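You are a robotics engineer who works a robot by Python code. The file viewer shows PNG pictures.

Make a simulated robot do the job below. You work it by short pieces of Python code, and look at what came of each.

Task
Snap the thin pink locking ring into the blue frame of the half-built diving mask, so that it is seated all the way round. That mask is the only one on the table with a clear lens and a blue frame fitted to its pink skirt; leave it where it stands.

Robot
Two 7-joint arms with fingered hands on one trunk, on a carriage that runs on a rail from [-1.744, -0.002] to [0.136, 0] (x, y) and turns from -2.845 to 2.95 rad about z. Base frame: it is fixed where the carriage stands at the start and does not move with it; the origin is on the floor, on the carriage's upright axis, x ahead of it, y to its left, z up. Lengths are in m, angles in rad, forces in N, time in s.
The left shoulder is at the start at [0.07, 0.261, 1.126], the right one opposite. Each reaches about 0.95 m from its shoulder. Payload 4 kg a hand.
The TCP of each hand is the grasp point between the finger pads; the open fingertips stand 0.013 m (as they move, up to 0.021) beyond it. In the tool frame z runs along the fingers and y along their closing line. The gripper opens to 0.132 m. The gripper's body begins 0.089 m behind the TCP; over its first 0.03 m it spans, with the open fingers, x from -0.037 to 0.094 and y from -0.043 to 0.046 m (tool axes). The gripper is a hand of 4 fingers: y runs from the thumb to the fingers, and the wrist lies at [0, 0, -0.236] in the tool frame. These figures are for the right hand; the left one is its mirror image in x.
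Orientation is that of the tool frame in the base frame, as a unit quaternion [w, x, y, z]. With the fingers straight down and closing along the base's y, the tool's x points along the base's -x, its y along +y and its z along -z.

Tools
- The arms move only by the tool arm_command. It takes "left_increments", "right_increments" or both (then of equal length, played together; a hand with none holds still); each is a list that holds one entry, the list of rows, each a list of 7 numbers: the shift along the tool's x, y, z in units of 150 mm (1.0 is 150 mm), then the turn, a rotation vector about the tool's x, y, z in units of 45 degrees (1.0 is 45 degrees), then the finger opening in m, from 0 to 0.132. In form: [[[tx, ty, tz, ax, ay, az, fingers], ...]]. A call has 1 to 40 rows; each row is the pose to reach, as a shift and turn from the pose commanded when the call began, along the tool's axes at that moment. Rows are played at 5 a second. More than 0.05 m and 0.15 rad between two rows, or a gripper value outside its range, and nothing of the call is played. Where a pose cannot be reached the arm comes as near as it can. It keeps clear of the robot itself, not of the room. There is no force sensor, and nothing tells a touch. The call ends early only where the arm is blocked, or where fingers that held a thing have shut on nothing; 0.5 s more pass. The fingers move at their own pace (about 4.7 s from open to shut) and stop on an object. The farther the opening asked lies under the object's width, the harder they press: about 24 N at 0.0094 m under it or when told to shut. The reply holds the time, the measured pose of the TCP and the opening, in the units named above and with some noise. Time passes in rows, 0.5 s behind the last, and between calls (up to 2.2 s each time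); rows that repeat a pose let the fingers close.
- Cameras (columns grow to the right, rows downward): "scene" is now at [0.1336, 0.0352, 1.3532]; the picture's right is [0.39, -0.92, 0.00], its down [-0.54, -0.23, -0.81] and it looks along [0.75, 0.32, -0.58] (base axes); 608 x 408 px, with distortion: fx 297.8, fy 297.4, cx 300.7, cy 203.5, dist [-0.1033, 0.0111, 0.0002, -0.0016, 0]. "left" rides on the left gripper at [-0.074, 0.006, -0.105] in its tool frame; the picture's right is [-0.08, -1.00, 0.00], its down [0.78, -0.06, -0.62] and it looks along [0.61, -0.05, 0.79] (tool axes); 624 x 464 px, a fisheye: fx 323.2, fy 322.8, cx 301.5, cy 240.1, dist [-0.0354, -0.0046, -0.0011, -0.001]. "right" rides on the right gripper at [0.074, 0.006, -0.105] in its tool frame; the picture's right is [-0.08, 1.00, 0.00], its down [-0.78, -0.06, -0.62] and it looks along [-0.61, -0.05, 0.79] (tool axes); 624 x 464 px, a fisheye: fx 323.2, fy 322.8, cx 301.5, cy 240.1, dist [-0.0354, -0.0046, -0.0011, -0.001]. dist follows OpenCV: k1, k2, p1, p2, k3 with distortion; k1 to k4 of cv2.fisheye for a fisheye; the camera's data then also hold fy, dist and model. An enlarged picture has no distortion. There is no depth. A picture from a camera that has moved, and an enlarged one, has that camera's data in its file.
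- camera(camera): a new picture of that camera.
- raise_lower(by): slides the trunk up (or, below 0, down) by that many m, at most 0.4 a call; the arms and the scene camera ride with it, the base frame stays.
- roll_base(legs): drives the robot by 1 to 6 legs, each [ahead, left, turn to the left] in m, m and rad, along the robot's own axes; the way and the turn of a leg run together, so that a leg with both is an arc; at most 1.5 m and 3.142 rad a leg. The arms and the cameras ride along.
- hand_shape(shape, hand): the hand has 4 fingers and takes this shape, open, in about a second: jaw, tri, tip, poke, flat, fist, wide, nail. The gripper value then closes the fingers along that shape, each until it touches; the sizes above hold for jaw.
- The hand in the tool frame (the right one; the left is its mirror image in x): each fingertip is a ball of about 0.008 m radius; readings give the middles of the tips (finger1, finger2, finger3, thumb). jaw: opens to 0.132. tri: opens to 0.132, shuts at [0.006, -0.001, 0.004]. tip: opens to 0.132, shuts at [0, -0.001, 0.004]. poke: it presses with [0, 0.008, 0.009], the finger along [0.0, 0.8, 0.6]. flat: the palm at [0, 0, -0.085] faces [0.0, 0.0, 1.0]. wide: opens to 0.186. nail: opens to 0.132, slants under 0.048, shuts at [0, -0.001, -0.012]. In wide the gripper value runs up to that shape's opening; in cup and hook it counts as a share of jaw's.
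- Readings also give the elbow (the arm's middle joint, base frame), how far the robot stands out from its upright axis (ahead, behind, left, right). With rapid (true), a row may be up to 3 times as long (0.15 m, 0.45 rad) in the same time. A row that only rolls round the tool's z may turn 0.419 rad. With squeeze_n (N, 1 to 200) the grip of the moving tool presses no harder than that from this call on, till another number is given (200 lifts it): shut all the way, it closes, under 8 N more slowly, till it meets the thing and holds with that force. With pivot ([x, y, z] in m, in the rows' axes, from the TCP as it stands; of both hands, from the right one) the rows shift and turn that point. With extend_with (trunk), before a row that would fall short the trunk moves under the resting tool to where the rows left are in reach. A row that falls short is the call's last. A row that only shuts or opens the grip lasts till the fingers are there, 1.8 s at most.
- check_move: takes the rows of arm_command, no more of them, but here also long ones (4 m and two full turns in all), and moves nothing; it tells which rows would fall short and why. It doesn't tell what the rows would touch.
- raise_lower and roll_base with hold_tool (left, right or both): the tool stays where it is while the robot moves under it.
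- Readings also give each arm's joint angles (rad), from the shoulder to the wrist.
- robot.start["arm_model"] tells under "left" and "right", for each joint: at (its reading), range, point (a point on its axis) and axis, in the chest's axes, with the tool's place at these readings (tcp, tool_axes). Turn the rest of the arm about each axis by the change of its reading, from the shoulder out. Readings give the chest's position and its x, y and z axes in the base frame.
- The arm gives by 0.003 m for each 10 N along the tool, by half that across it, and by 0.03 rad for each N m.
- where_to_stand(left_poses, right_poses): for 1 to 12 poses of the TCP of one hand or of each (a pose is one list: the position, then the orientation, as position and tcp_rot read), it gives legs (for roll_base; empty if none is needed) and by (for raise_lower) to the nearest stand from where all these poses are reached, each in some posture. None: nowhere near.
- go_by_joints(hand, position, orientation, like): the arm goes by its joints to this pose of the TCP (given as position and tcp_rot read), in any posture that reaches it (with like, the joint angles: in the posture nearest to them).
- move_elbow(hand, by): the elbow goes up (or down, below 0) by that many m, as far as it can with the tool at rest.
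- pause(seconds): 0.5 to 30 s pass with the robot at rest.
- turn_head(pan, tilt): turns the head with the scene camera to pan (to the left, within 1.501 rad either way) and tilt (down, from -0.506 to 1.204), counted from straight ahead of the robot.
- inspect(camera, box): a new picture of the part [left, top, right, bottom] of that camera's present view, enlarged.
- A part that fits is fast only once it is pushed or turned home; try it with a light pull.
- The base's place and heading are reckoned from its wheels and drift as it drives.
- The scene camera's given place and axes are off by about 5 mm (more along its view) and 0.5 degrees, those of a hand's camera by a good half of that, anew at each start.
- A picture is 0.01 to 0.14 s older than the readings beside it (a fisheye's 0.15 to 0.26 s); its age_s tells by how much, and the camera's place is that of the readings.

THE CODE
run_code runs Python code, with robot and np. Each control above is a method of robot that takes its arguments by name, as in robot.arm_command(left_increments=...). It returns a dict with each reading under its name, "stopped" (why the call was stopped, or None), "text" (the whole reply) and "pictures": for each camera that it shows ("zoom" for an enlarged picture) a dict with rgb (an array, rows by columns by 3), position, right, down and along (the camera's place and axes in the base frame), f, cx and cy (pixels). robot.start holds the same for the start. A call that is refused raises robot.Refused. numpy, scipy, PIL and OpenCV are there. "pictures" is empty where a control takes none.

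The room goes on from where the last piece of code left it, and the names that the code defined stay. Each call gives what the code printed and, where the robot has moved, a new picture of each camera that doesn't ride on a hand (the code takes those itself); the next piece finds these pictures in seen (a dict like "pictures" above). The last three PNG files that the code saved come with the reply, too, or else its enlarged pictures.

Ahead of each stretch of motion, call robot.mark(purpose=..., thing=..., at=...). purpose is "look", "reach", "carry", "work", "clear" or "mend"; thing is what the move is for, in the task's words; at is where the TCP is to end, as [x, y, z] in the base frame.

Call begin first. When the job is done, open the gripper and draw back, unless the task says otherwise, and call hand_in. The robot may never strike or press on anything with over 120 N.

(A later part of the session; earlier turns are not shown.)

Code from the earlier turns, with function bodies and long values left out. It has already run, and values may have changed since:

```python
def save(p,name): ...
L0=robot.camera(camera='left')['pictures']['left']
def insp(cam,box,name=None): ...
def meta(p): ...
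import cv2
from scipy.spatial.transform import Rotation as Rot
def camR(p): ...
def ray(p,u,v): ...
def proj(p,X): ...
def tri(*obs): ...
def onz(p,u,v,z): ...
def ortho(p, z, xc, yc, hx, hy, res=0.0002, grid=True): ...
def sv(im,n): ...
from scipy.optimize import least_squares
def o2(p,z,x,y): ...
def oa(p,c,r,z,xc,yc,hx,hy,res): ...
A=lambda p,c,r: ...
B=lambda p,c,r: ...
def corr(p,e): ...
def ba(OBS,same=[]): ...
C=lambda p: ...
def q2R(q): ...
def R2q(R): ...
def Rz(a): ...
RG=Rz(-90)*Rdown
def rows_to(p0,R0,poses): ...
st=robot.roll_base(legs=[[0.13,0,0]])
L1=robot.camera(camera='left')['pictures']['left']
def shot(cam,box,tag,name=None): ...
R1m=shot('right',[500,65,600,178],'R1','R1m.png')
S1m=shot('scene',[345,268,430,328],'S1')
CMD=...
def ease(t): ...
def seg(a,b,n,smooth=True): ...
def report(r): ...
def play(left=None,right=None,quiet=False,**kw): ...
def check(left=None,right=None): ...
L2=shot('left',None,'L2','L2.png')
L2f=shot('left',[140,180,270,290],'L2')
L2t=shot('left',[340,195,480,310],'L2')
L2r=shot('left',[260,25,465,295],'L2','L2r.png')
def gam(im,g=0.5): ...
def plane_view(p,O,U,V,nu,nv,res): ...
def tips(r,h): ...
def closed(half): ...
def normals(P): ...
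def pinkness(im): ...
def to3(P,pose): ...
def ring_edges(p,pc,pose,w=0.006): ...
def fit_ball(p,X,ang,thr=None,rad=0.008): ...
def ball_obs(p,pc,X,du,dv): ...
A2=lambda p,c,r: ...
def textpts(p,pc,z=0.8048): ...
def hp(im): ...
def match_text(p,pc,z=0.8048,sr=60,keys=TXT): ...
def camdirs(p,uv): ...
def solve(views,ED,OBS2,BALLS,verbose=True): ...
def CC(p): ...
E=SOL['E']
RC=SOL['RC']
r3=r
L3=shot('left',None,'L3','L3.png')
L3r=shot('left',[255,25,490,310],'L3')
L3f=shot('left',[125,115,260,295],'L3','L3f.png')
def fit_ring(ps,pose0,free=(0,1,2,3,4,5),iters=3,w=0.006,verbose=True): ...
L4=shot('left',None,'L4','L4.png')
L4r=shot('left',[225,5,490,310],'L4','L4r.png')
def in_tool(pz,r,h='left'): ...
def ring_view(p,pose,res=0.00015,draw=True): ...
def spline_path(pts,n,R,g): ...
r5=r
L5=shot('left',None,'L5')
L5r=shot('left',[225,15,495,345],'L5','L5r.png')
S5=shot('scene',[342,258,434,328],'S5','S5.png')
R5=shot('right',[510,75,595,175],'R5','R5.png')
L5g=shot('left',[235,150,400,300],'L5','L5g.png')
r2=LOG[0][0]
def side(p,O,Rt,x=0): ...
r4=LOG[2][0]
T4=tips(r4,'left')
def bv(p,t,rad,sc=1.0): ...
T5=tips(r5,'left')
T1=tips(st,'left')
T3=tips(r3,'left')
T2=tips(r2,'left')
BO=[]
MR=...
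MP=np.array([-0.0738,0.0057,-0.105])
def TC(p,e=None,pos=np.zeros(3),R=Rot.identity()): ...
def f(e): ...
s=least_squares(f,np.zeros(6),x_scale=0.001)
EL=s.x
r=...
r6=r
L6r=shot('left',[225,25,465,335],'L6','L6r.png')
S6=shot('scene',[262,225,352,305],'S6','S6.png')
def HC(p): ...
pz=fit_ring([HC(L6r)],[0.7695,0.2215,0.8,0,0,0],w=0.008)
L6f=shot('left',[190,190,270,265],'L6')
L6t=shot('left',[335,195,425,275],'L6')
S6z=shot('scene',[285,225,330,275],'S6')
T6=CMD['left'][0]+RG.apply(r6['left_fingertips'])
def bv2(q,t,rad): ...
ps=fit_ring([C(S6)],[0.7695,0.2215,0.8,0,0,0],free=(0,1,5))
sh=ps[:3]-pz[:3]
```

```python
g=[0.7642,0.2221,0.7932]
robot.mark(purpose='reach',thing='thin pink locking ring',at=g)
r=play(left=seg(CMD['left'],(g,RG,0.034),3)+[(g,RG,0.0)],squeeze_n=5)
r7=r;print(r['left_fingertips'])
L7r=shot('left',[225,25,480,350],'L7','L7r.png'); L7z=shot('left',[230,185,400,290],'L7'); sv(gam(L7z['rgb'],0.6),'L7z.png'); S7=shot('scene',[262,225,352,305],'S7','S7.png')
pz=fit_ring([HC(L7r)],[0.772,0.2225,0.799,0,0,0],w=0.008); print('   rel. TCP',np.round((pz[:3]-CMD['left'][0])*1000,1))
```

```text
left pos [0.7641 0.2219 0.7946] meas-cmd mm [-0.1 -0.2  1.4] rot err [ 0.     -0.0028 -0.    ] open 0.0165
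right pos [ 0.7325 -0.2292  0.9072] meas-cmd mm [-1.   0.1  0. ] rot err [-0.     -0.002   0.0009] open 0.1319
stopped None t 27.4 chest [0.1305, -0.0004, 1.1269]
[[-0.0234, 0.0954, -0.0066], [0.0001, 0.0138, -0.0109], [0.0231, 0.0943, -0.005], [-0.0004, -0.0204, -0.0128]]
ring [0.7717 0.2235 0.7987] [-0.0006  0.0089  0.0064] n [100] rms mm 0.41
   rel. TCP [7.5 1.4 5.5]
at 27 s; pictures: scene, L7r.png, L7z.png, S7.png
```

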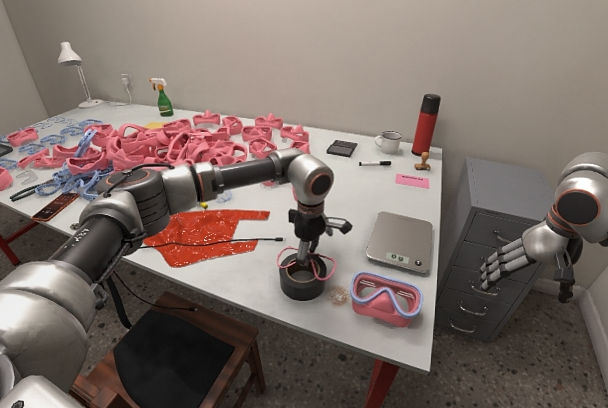

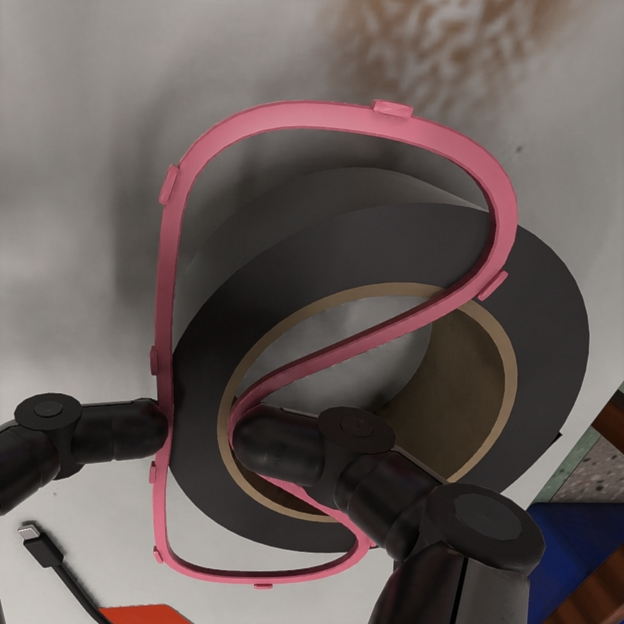

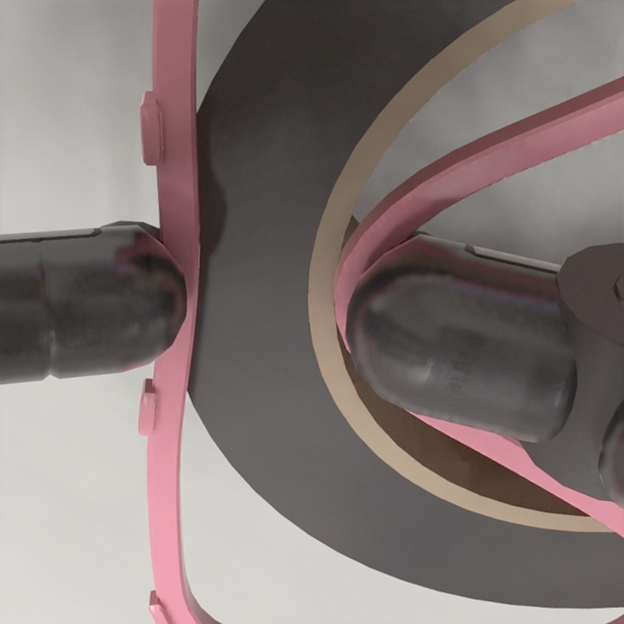

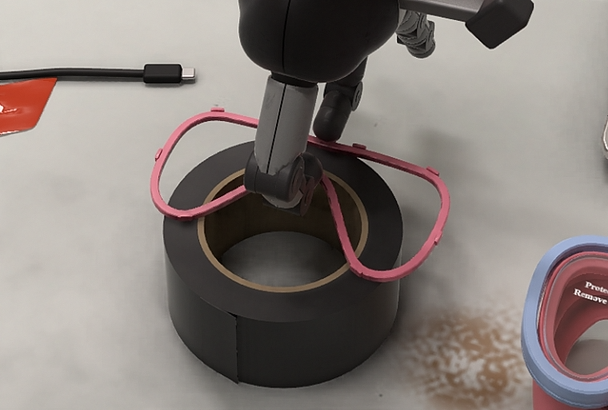

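```python
robot.mark(purpose='carry',thing='thin pink locking ring',at=[g[0],g[1],g[2]+0.016])
r=play(left=[([g[0],g[1],g[2]+d],RG,0.0) for d in (0.002,0.005,0.010,0.016)])
r8=r;print(r['left_fingertips'])
L8r=shot('left',[225,25,480,350],'L8','L8r.png'); L8z=shot('left',[230,185,400,290],'L8'); sv(gam(L8z['rgb'],0.6),'L8z.png'); S8=shot('scene',[262,225,352,305],'S8','S8.png')
pz=fit_ring([HC(L8r)],[0.772,0.2225,0.814,0,0,0],w=0.008,iters=4); print('   rel. TCP',np.round((pz[:3]-CMD['left'][0])*1000,1))
ps=fit_ring([C(S8)],pz,w=0.008)
```

```text
left pos [0.766  0.2209 0.8078] meas-cmd mm [ 1.8 -1.2 -1.4] rot err [ 0.     -0.0028 -0.    ] open 0.0154
right pos [ 0.7328 -0.2292  0.907 ] meas-cmd mm [-0.7  0.1 -0.2] rot err [-0.     -0.002   0.0009] open 0.1319
stopped None t 28.7 chest [0.1308, -0.0004, 1.1269]
[[-0.0222, 0.0819, 0.0003], [0.0001, 0.0138, -0.0109], [0.0236, 0.0833, 0.001], [-0.0002, -0.0197, -0.0119]]
ring [0.7716 0.2235 0.8142] [-0.0019  0.0103  0.0076] n [98] rms mm 0.37
   rel. TCP [7.4 1.4 5. ]
ring [0.7719 0.2214 0.8139] [-0.0023  0.0029  0.0076] n [99] rms mm 0.25
at 29 s; pictures: scene, L8r.png, L8z.png, S8.png
```

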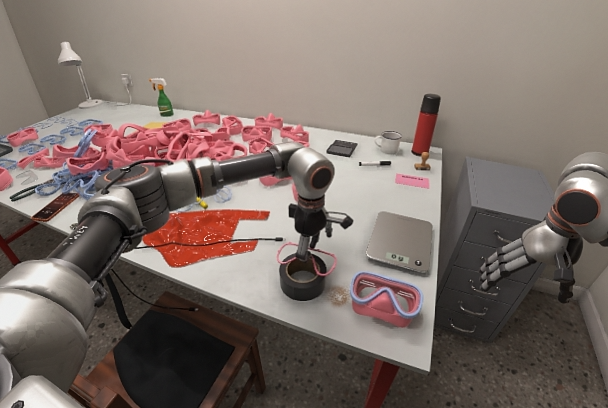

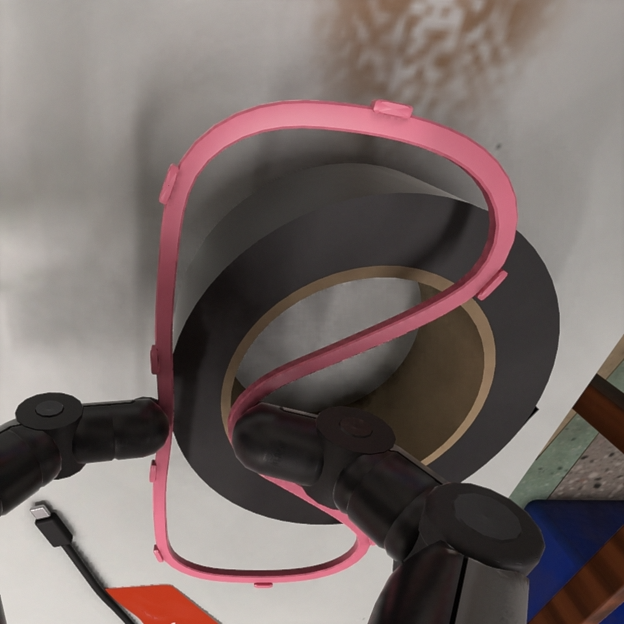

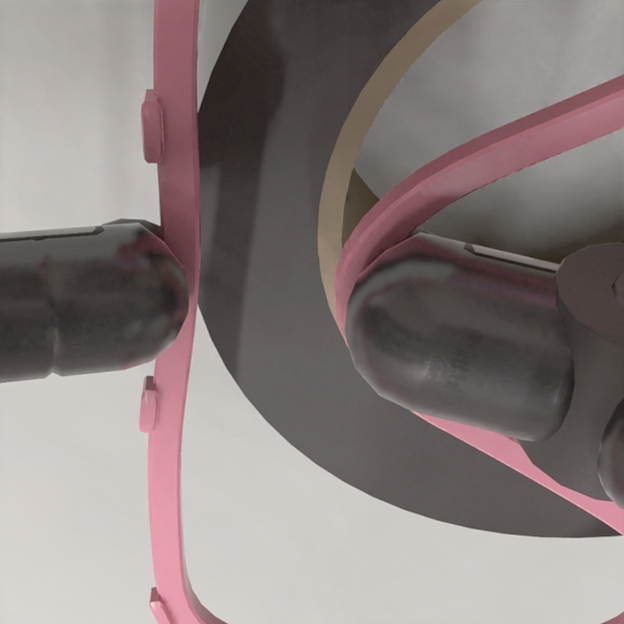

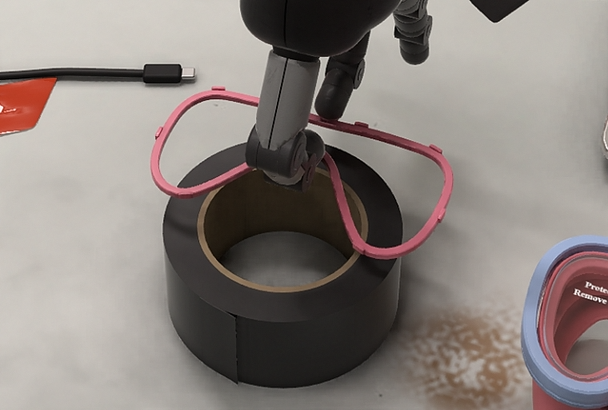

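```python
tgt=[0.7409,0.0218,0.817]; RP=Rz(-0.38)*RG
robot.mark(purpose='carry',thing='thin pink locking ring',at=tgt)
path=spline_path([CMD['left'][0],[0.764,0.215,0.83],[0.759,0.175,0.853],[0.742,0.045,0.853],[0.7409,0.0218,0.847],tgt],16,RP,0.0)
print(np.round([p[0] for p in path],3)[-7:])
r=play(left=path)
r9=r;print(r['left_fingertips'])
L9r=shot('left',[215,15,495,350],'L9','L9r.png')
S9=shot('scene',[342,258,434,328],'S9','S9.png')
R9=shot('right',[510,75,595,175],'R9','R9.png')
pz=fit_ring([HC(L8r)],[0.7485,0.023,0.822,0,0,0],w=0.008,iters=4)
```

```text
[[0.746 0.073 0.853]
 [0.743 0.052 0.852]
 [0.741 0.034 0.85 ]
 [0.741 0.023 0.84 ]
 [0.741 0.022 0.828]
 [0.741 0.022 0.82 ]
 [0.741 0.022 0.817]]
left pos [0.7415 0.021  0.816 ] meas-cmd mm [ 0.6 -0.8 -1. ] rot err [-0.     -0.0057 -0.0019] open 0.0154
right pos [ 0.7327 -0.2292  0.907 ] meas-cmd mm [-0.8  0.1 -0.2] rot err [-0.     -0.002   0.0009] open 0.1319
stopped None t 32.2 chest [0.1308, -0.0004, 1.1269]
[[-0.0222, 0.0819, 0.0003], [0.0001, 0.0138, -0.0109], [0.0236, 0.0833, 0.001], [-0.0002, -0.0197, -0.0119]]
ring [0.7483 0.0231 0.822 ] [-0.0018  0.0103  0.0009] n [98] rms mm 0.37
at 32 s; pictures: scene, L9r.png, S9.png, R9.png
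```

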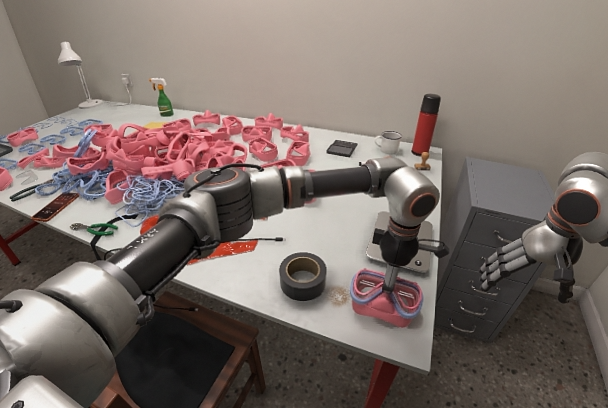

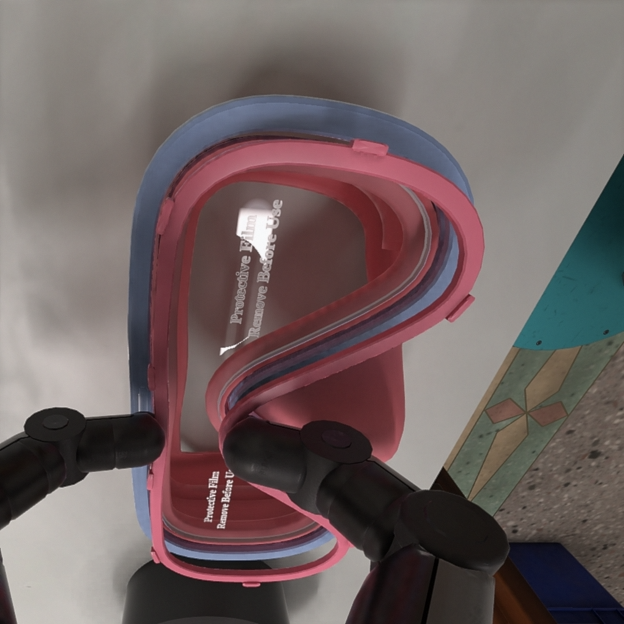

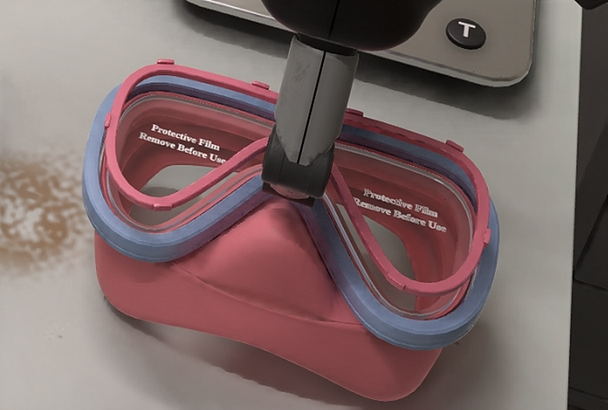

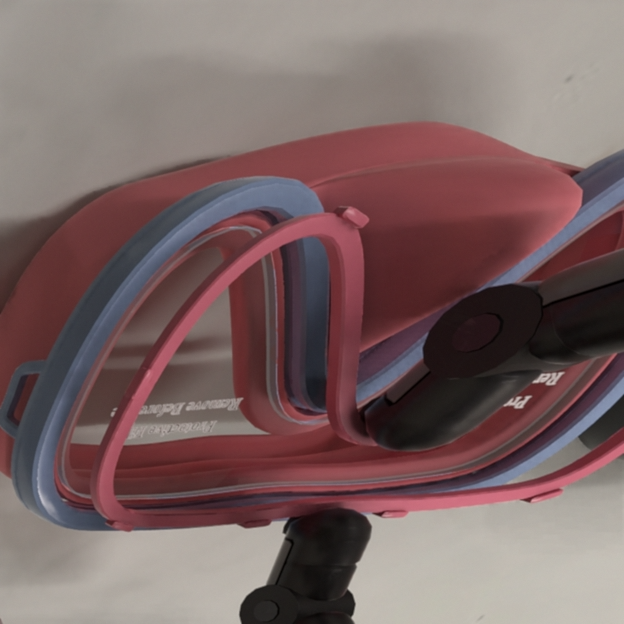

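```python
def FX(p):
    ref_=CC(S1m) if p['cam']=='scene' else CC(R1m); q=dict(p)
    for k in ('position','right','down','along'): q[k]=ref_[k]
    return q
MP0=np.array([0.7485,0.0213,0.808,0,0,0])
def blue(im):
    f=im.astype(float); return (f[...,2]-f[...,0])/(f[...,2]+f[...,0]+20)
def curve_view(p,pose,offs,res=0.00015,col=(0,255,0)):
    im=ring_view(p,pose,res,False)
    for o in offs:
        P=RC+o*normals(RC)
        for u,v in np.c_[(0.088-P[:,1])/res,(0.018-P[:,0])/res]: cv2.circle(im,(int(round(u*8)),int(round(v*8))),9,col,-1,cv2.LINE_AA,3)
    return im
for p in (S5,S9,R5,R9): print(p['shot'],{k:(v[1],tuple(map(float,v[2]))) for k,v in match_text(p,FX(p)).items()})
print({k:(v[1],tuple(map(float,v[2]))) for k,v in match_text(L9r,HC(L9r)).items()})
rp=np.array([0.7485,0.0213,0.8215,0,0,0])
sv(np.vstack([curve_view(FX(S9),MP0,(0.0033,0.009)),curve_view(FX(S9),rp,(0,))]),'a.png')
sv(np.vstack([curve_view(FX(R9),MP0,(0.0033,0.009)),curve_view(FX(R9),rp,(0,))]),'b.png')
sv(np.vstack([curve_view(HC(L9r),MP0,(0.0033,0.009)),curve_view(HC(L9r),pz,(0,))]),'c.png')
```

```text
S5 {'tA': (0.97, (-3.5, 0.6)), 'tB': (0.98, (-3.5, 0.6)), 'tC': (0.98, (-3.3, 0.5)), 'tD': (0.98, (-3.3, 0.5))}
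S9 {'tA': (0.97, (-3.4, 0.2)), 'tB': (0.97, (-3.4, 0.1)), 'tC': (0.88, (-3.3, 0.0)), 'tD': (0.91, (-3.3, 0.0))}
R5 {'tA': (0.94, (-3.2, -0.7)), 'tB': (0.94, (-3.1, -0.7)), 'tC': (0.95, (-2.9, -0.6)), 'tD': (0.91, (-2.9, -0.6))}
R9 {'tA': (0.6, (-3.3, -0.8)), 'tC': (0.76, (-3.1, -0.6))}
{'tA': (0.93, (-3.5, 3.5)), 'tB': (0.85, (-3.4, 3.3)), 'tC': (0.85, (-3.1, 2.9))}
at 32 s; pictures: a.png, b.png, c.png
```

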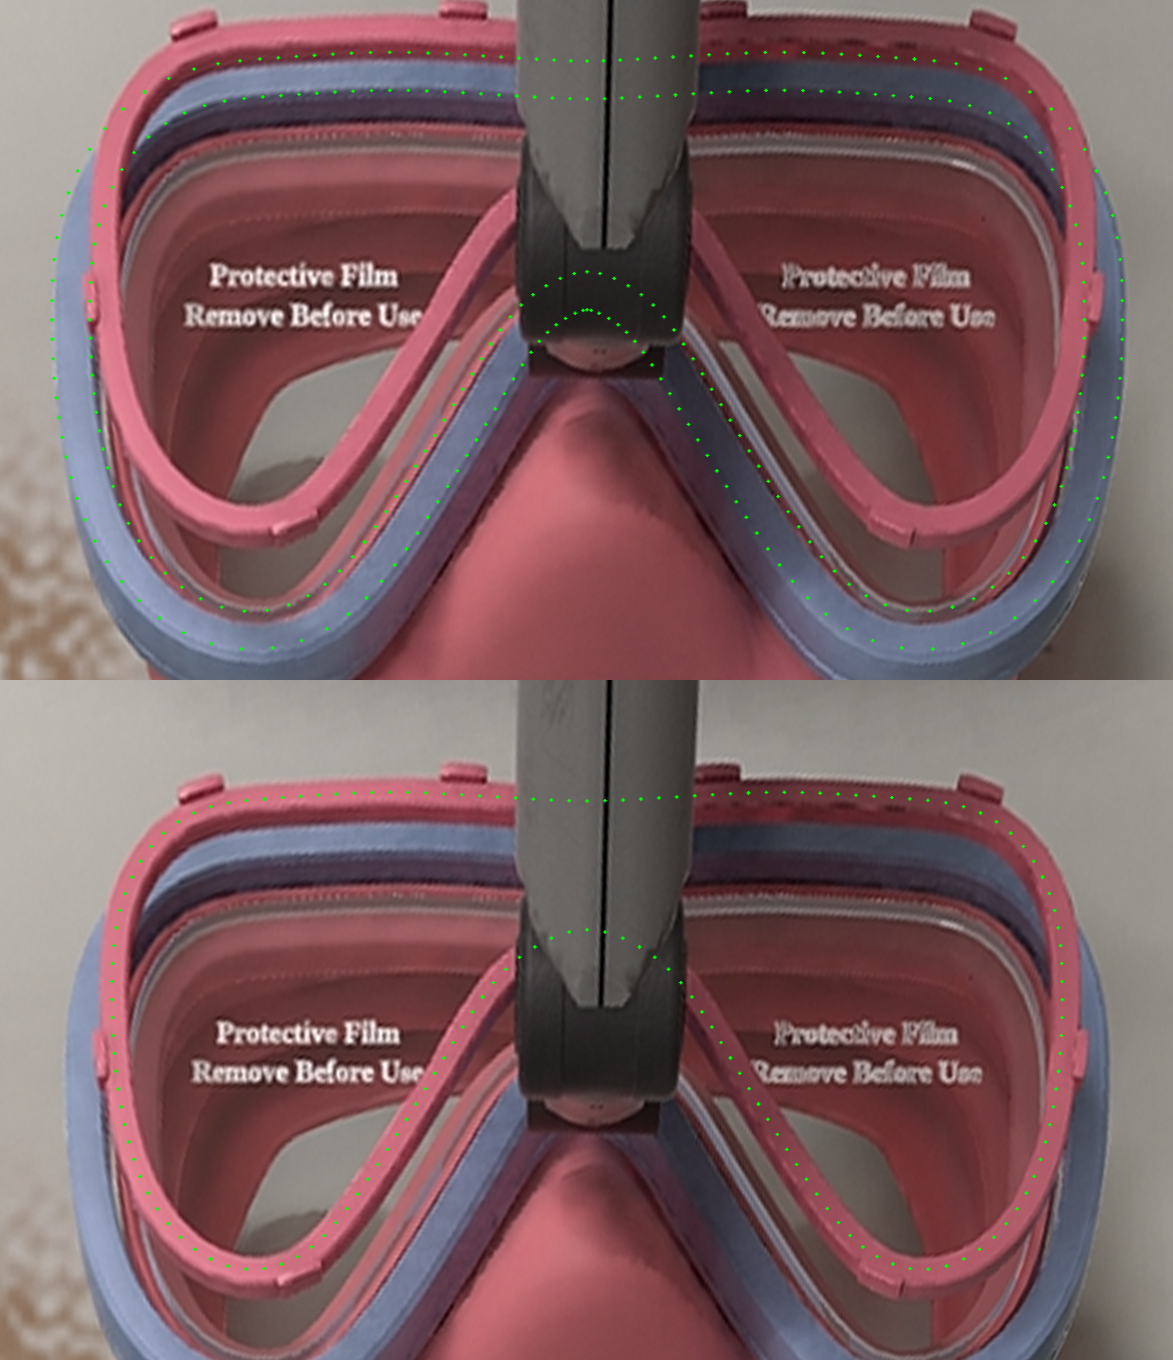

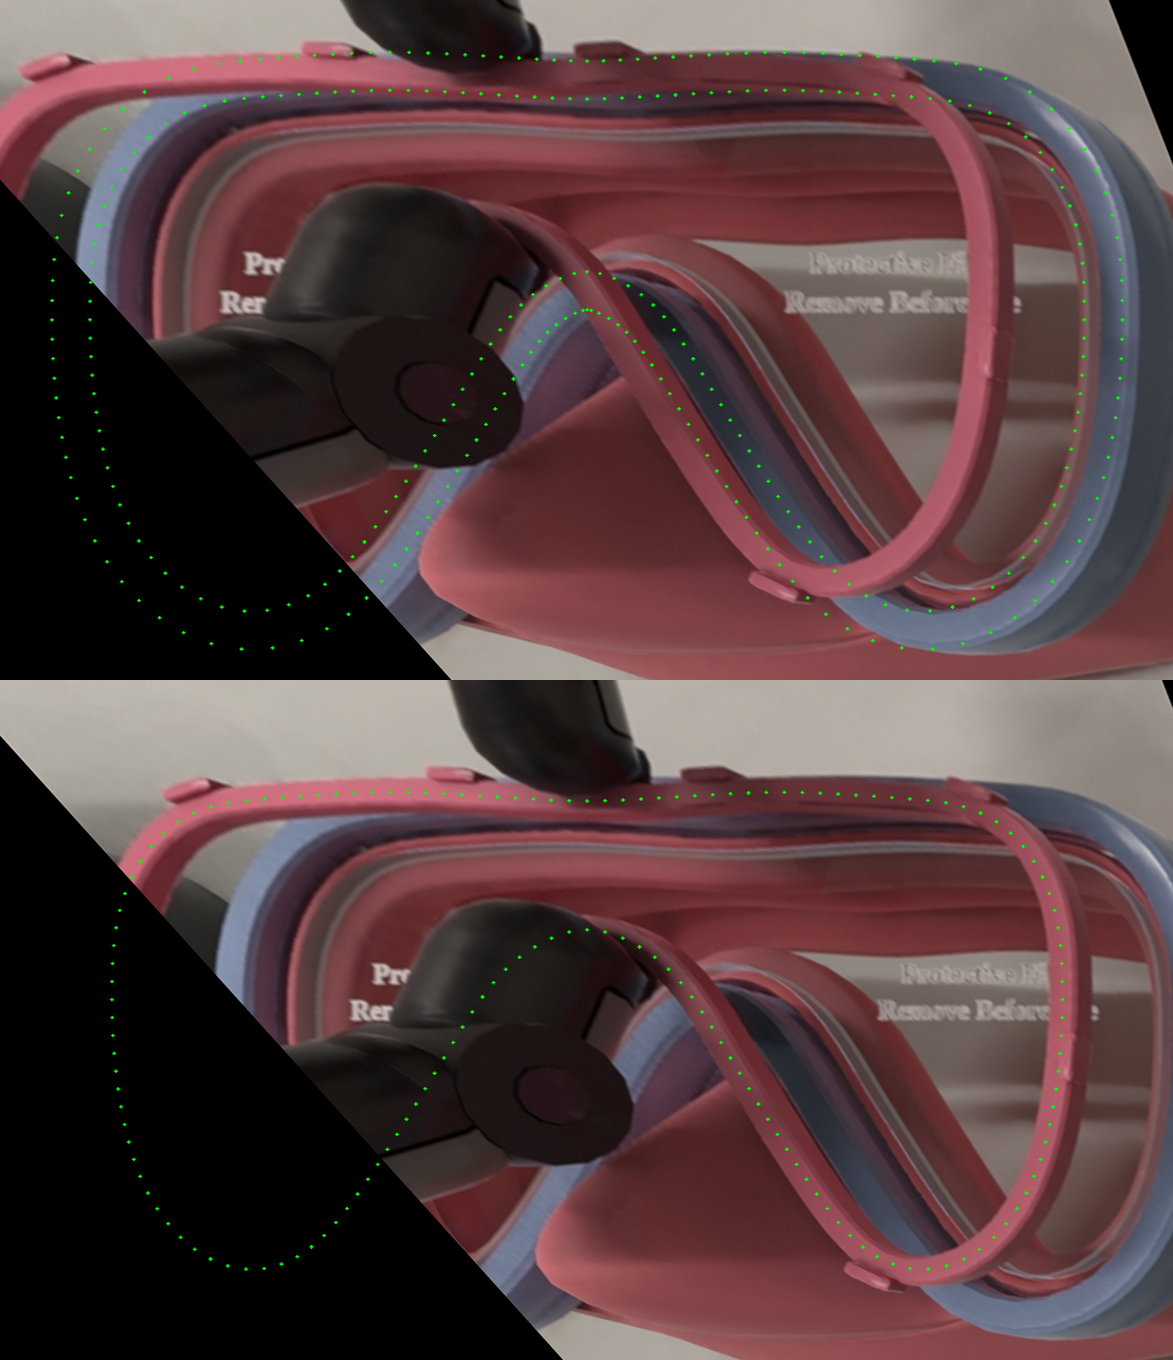

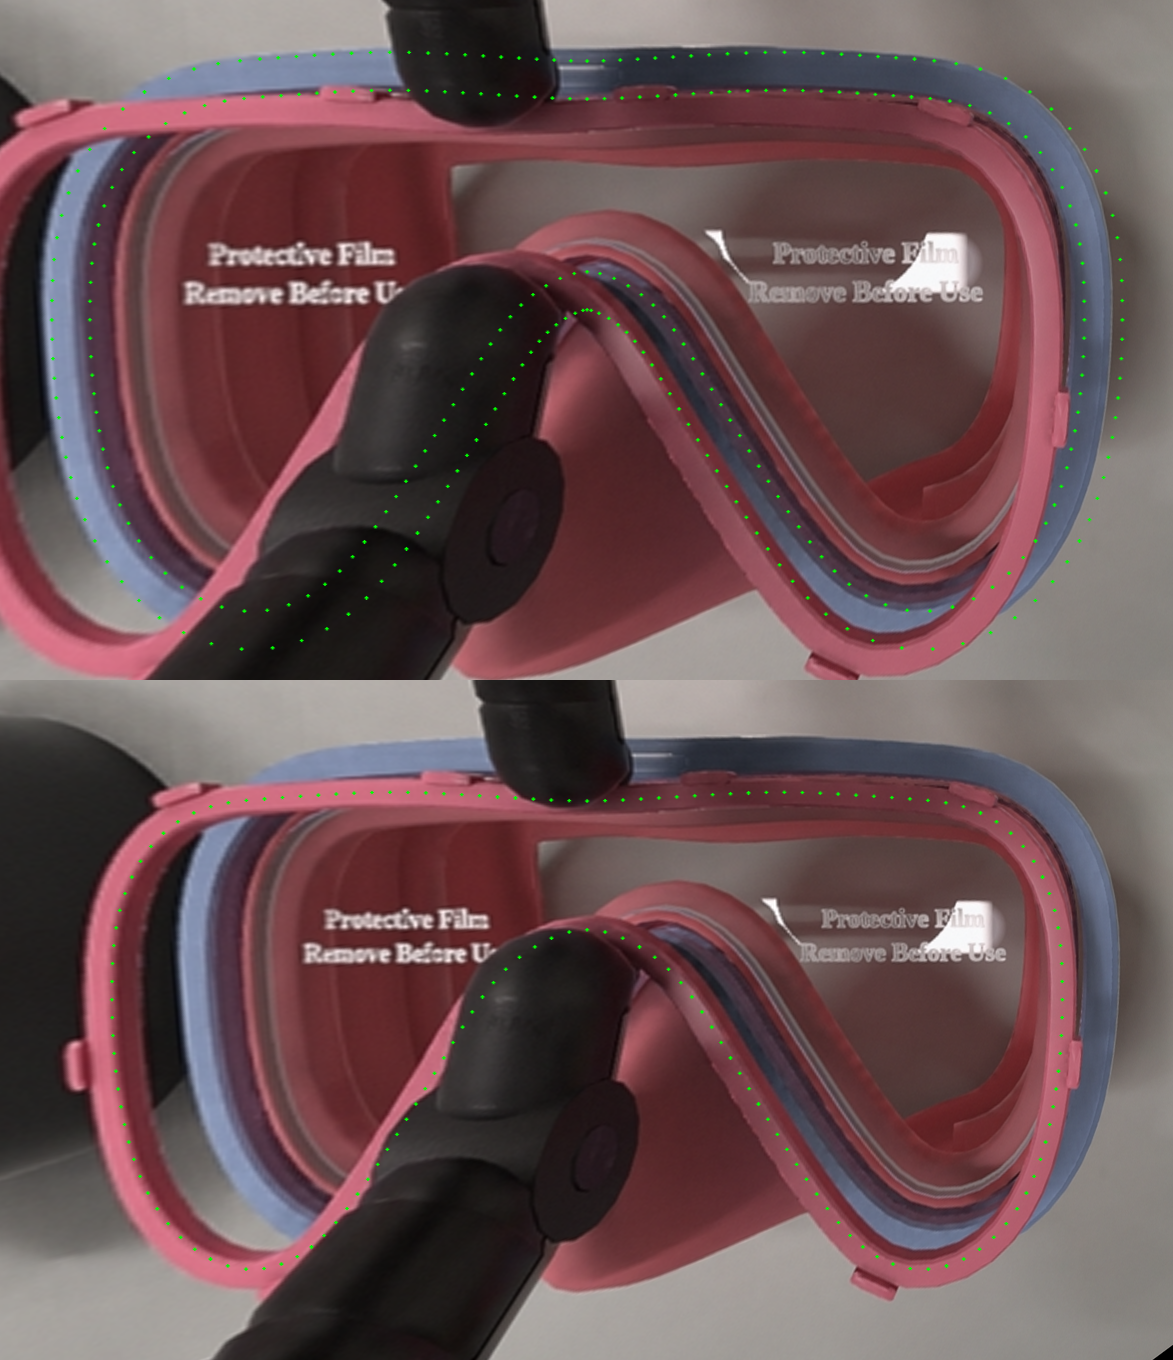

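```python
def Ry(a): return Rot.from_euler('y',a,degrees=True)
brow=np.array([0.7483,0.0218,0.8218]); off=CMD['left'][0]-brow
newb=np.array([0.7486,0.0218,0.8114]); RP2=Ry(5)*RP; tgt=newb+Ry(5).apply(off); print(tgt)
robot.mark(purpose='carry',thing='thin pink locking ring',at=list(tgt))
r=play(left=seg(CMD['left'],(tgt,RP2,0.0),5))
r10=r;print(r['left_fingertips'])
L10=shot('left',[215,15,495,350],'L10')
S10=shot('scene',[342,258,434,328],'S10')
R10=shot('right',[510,75,595,175],'R10','R10.png')
def mt(p,pc): print(p['shot'],{k:(v[1],tuple(map(float,v[2]))) for k,v in match_text(p,pc).items()})
mt(S10,FX(S10));mt(R10,FX(R10));mt(L10,HC(L10))
rp=np.r_[0.7488,0.0213,0.8111,0,np.radians(5),0]; rph=np.r_[0.7486,0.0231,0.8116,0,np.radians(5)+0.01,0]
sv(np.vstack([curve_view(FX(S10),MP0,(0.0033,0.009)),curve_view(FX(S10),rp,(0,))]),'a.png')
sv(np.vstack([curve_view(HC(L10),MP0,(0.0033,0.009)),curve_view(HC(L10),rph,(0,))]),'c.png')
```

```text
[0.74080981 0.0218     0.80726322]
left pos [0.741  0.0211 0.8065] meas-cmd mm [ 0.2 -0.7 -0.8] rot err [ 0.0015 -0.0066 -0.0033] open 0.0154
right pos [ 0.7328 -0.2292  0.907 ] meas-cmd mm [-0.7  0.1 -0.2] rot err [-0.     -0.002   0.0009] open 0.1319
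stopped None t 33.4 chest [0.1309, -0.0005, 1.1269]
[[-0.0222, 0.0819, 0.0003], [0.0001, 0.0138, -0.0109], [0.0236, 0.0833, 0.001], [-0.0002, -0.0197, -0.0119]]
S10 {'tA': (0.97, (-3.5, 0.3)), 'tB': (0.98, (-3.4, 0.3)), 'tC': (0.91, (-3.3, 0.2)), 'tD': (0.93, (-3.3, 0.1))}
R10 {'tA': (0.93, (-3.2, -0.8)), 'tC': (0.8, (-3.0, -0.6)), 'tD': (0.73, (-2.9, -0.6))}
L10 {'tA': (0.92, (-4.5, 2.8)), 'tB': (0.93, (-4.4, 2.5)), 'tC': (0.82, (-4.0, 1.7)), 'tD': (0.94, (-3.9, 1.5))}
at 33 s; pictures: scene, R10.png, a.png, c.png
```

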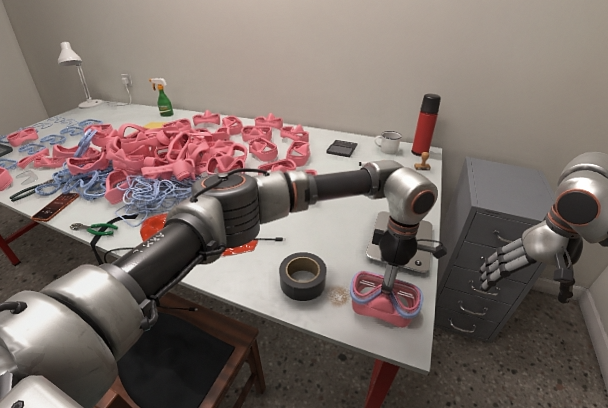

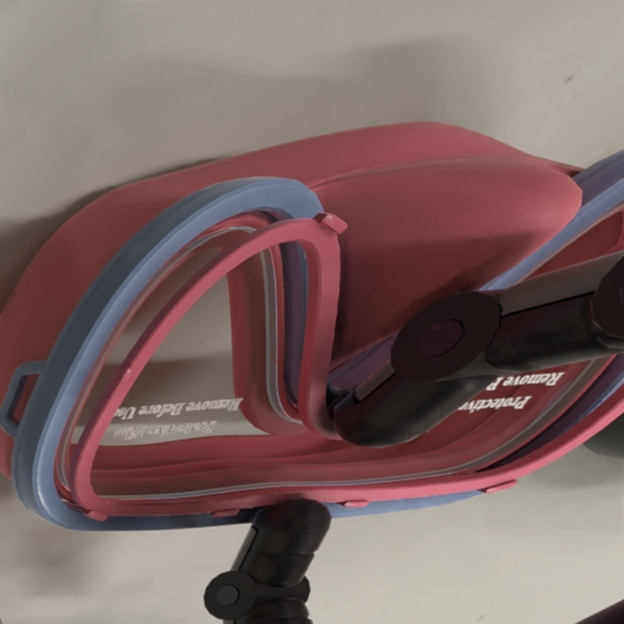

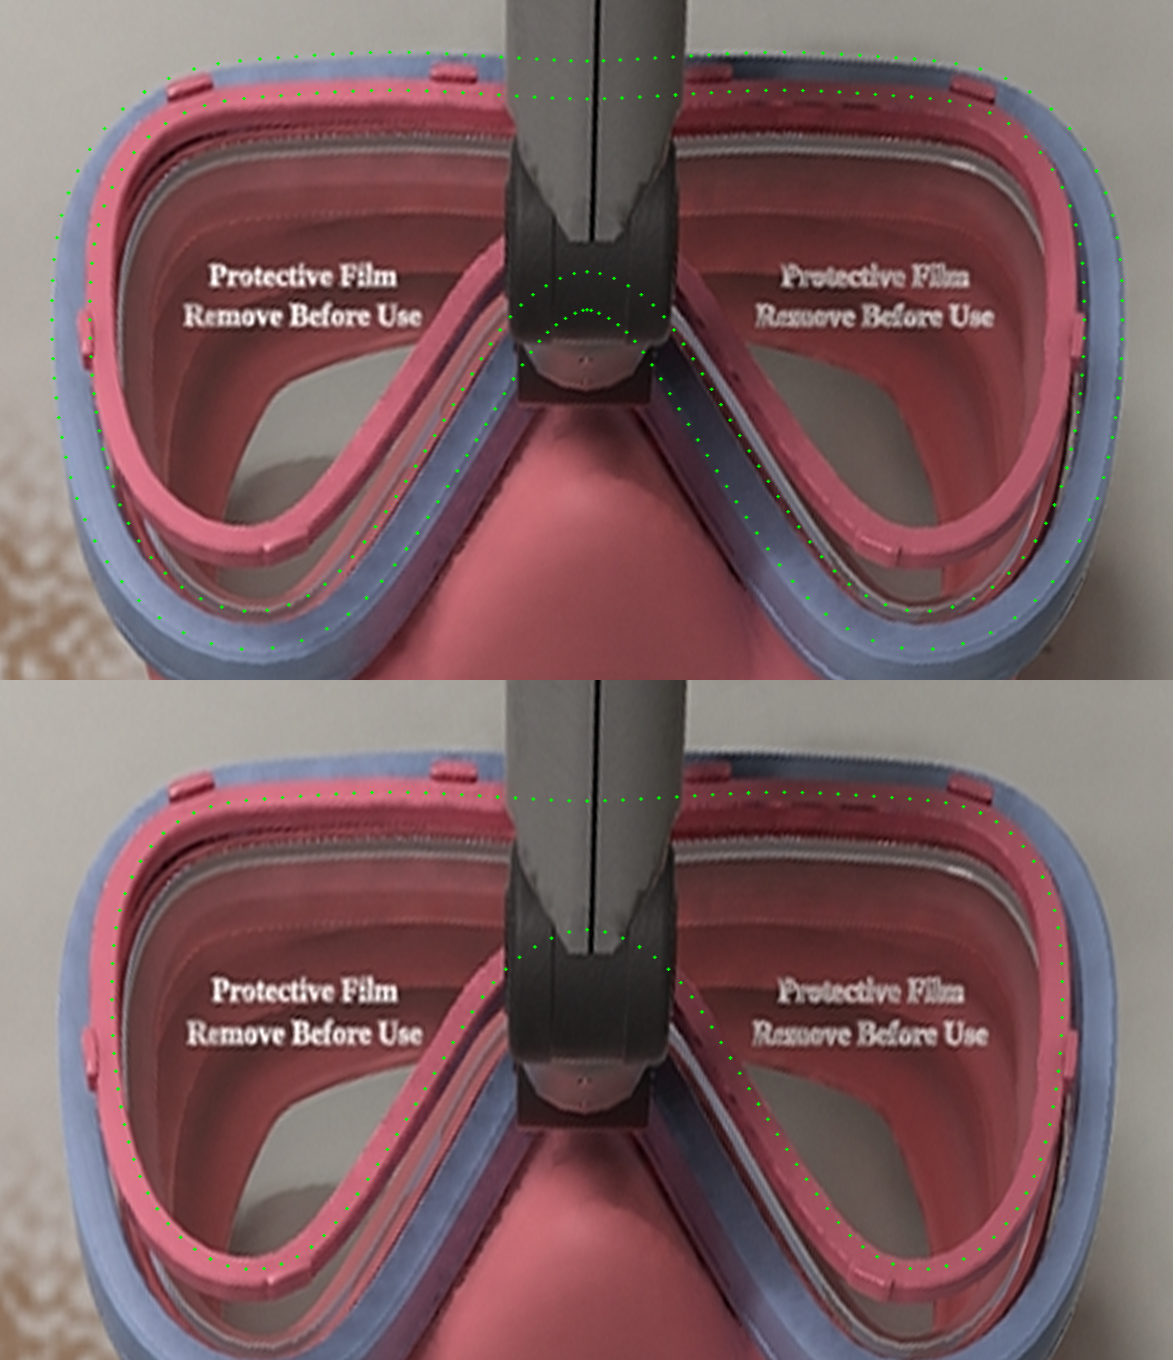

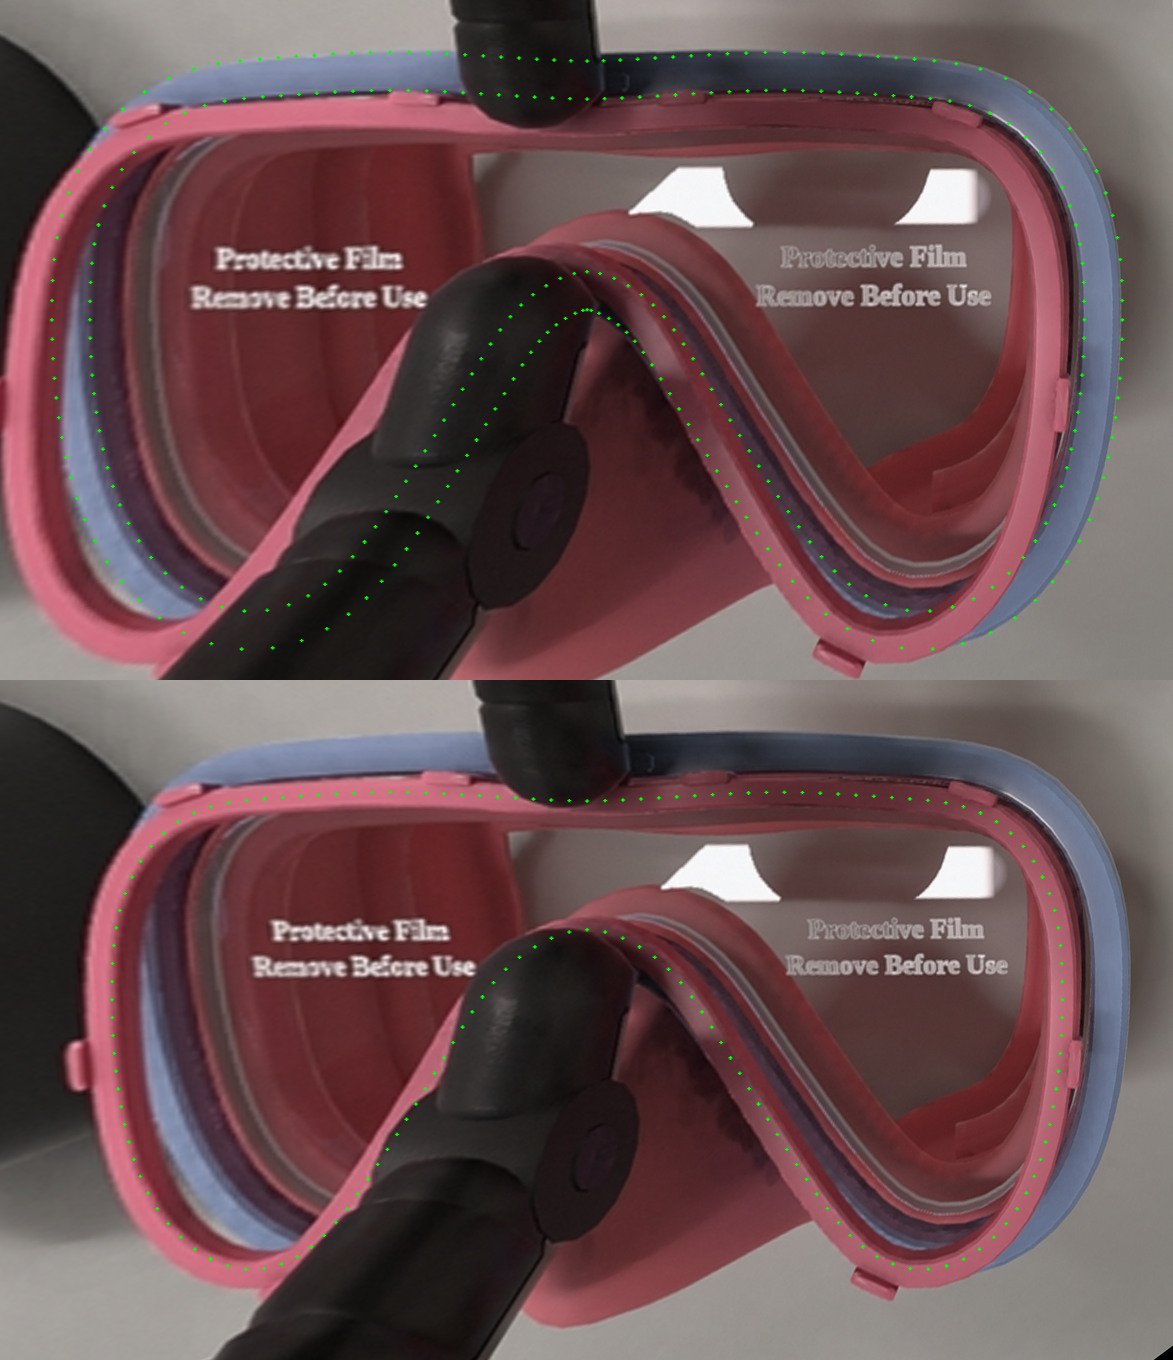

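```python
tgt=CMD['left'][0]+[-0.0001,-0.0011,0]
robot.mark(purpose='carry',thing='thin pink locking ring',at=list(tgt))
r=play(left=[(tgt,RP2,0.0)])
L11=shot('left',[215,15,495,350],'L11')
S11=shot('scene',[342,258,434,328],'S11')
mt(S11,FX(S11));mt(L11,HC(L11))
sv(np.vstack([curve_view(FX(S11),MP0,(0.0033,0.009)),curve_view(HC(L11),MP0,(0.0033,0.009))]),'a.png')
```

```text
left pos [0.7421 0.0209 0.8078] meas-cmd mm [1.4 0.2 0.5] rot err [ 0.0031 -0.0052 -0.0006] open 0.0154
right pos [ 0.7328 -0.2292  0.907 ] meas-cmd mm [-0.7  0.1 -0.2] rot err [-0.     -0.002   0.0009] open 0.1319
stopped None t 33.9 chest [0.1308, -0.0004, 1.1269]
S11 {'tA': (0.98, (-3.5, 0.2)), 'tB': (0.98, (-3.4, 0.2)), 'tC': (0.95, (-3.3, 0.1)), 'tD': (0.93, (-3.3, 0.0))}
L11 {'tA': (0.92, (-3.9, 1.2)), 'tB': (0.93, (-3.8, 1.0)), 'tC': (0.82, (-3.5, 0.2)), 'tD': (0.94, (-3.4, -0.1))}
at 34 s; pictures: scene, a.png
```

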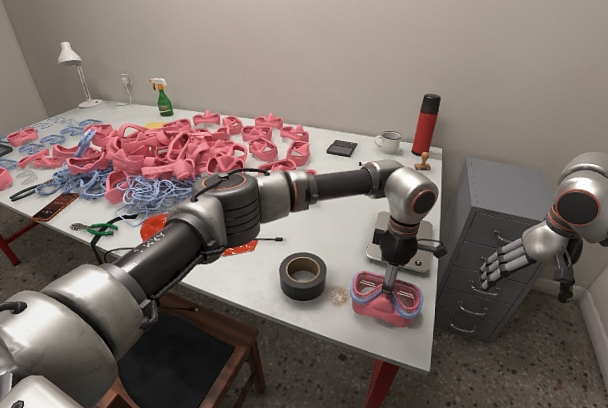

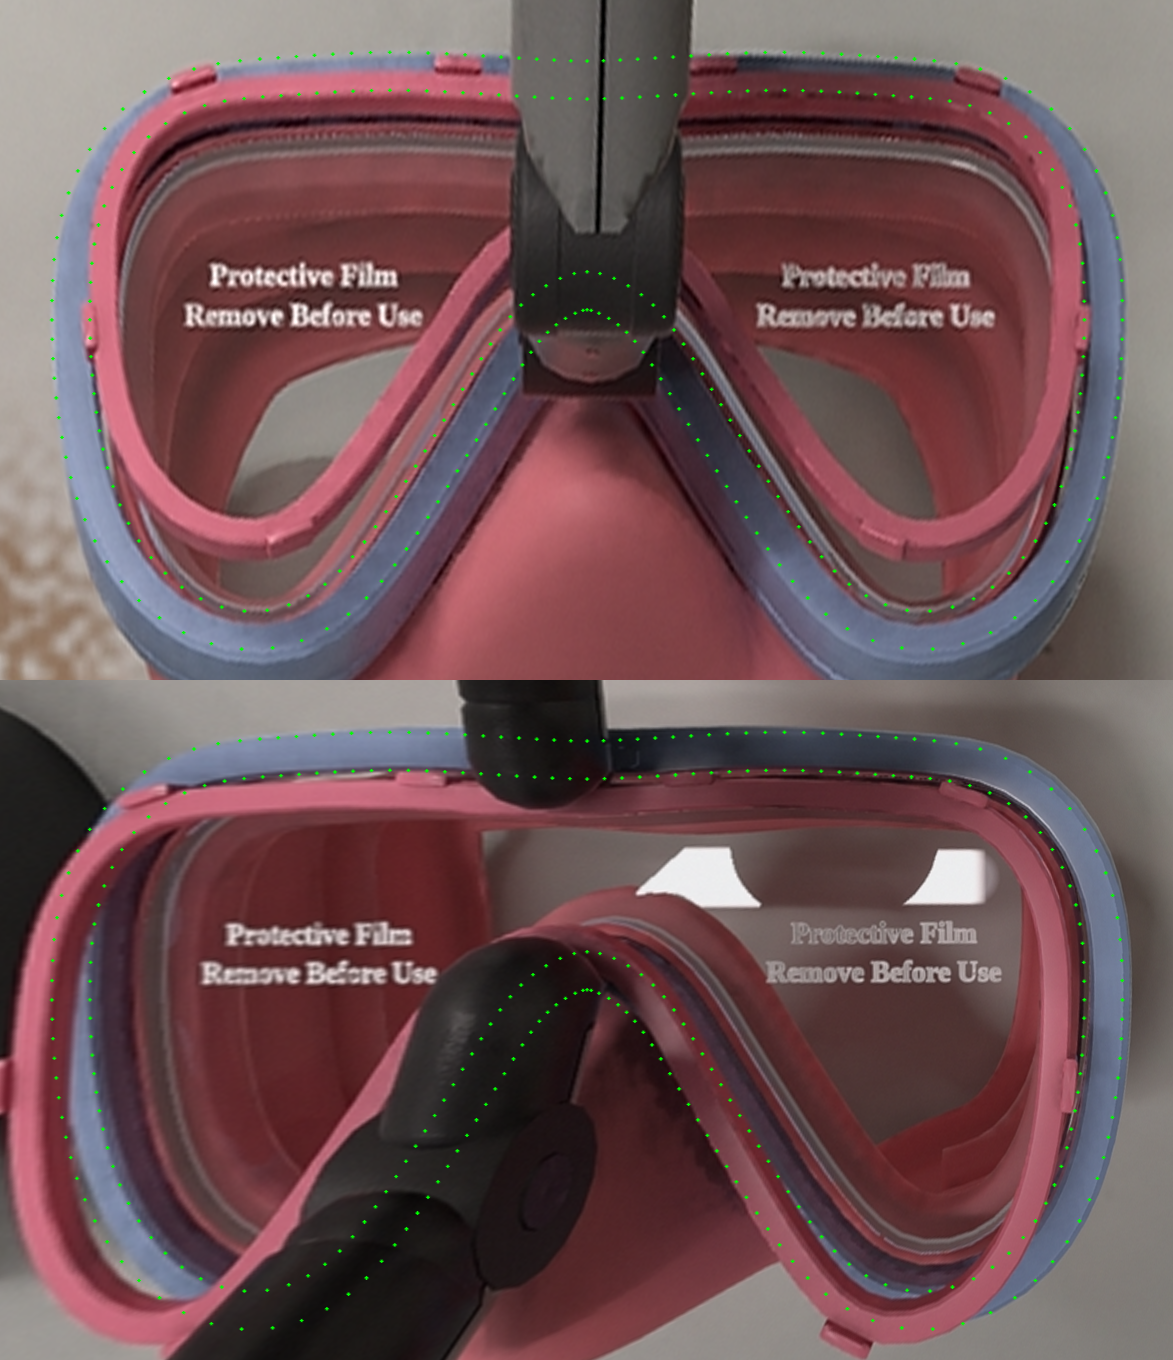

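```python
L11=shot('left',[215,15,495,350],'L11')
S11=shot('scene',[342,258,434,328],'S11'); R11=shot('right',[510,75,595,175],'R11')
mt(S11,FX(S11));mt(L11,HC(L11));mt(R11,FX(R11))
sv(np.vstack([curve_view(FX(S11),rp,(0,)),curve_view(FX(R11),rp,(0,))]),'a.png')
```

```text
S11 {'tA': (0.98, (-3.5, 0.2)), 'tB': (0.98, (-3.4, 0.2)), 'tC': (0.95, (-3.3, 0.1)), 'tD': (0.93, (-3.3, 0.0))}
L11 {'tA': (0.92, (-3.9, 1.2)), 'tB': (0.93, (-3.8, 1.0)), 'tC': (0.82, (-3.5, 0.2)), 'tD': (0.94, (-3.4, -0.1))}
R11 {'tA': (0.93, (-3.2, -0.9)), 'tC': (0.8, (-3.0, -0.6)), 'tD': (0.7, (-2.9, -0.6))}
at 34 s; pictures: a.png
```

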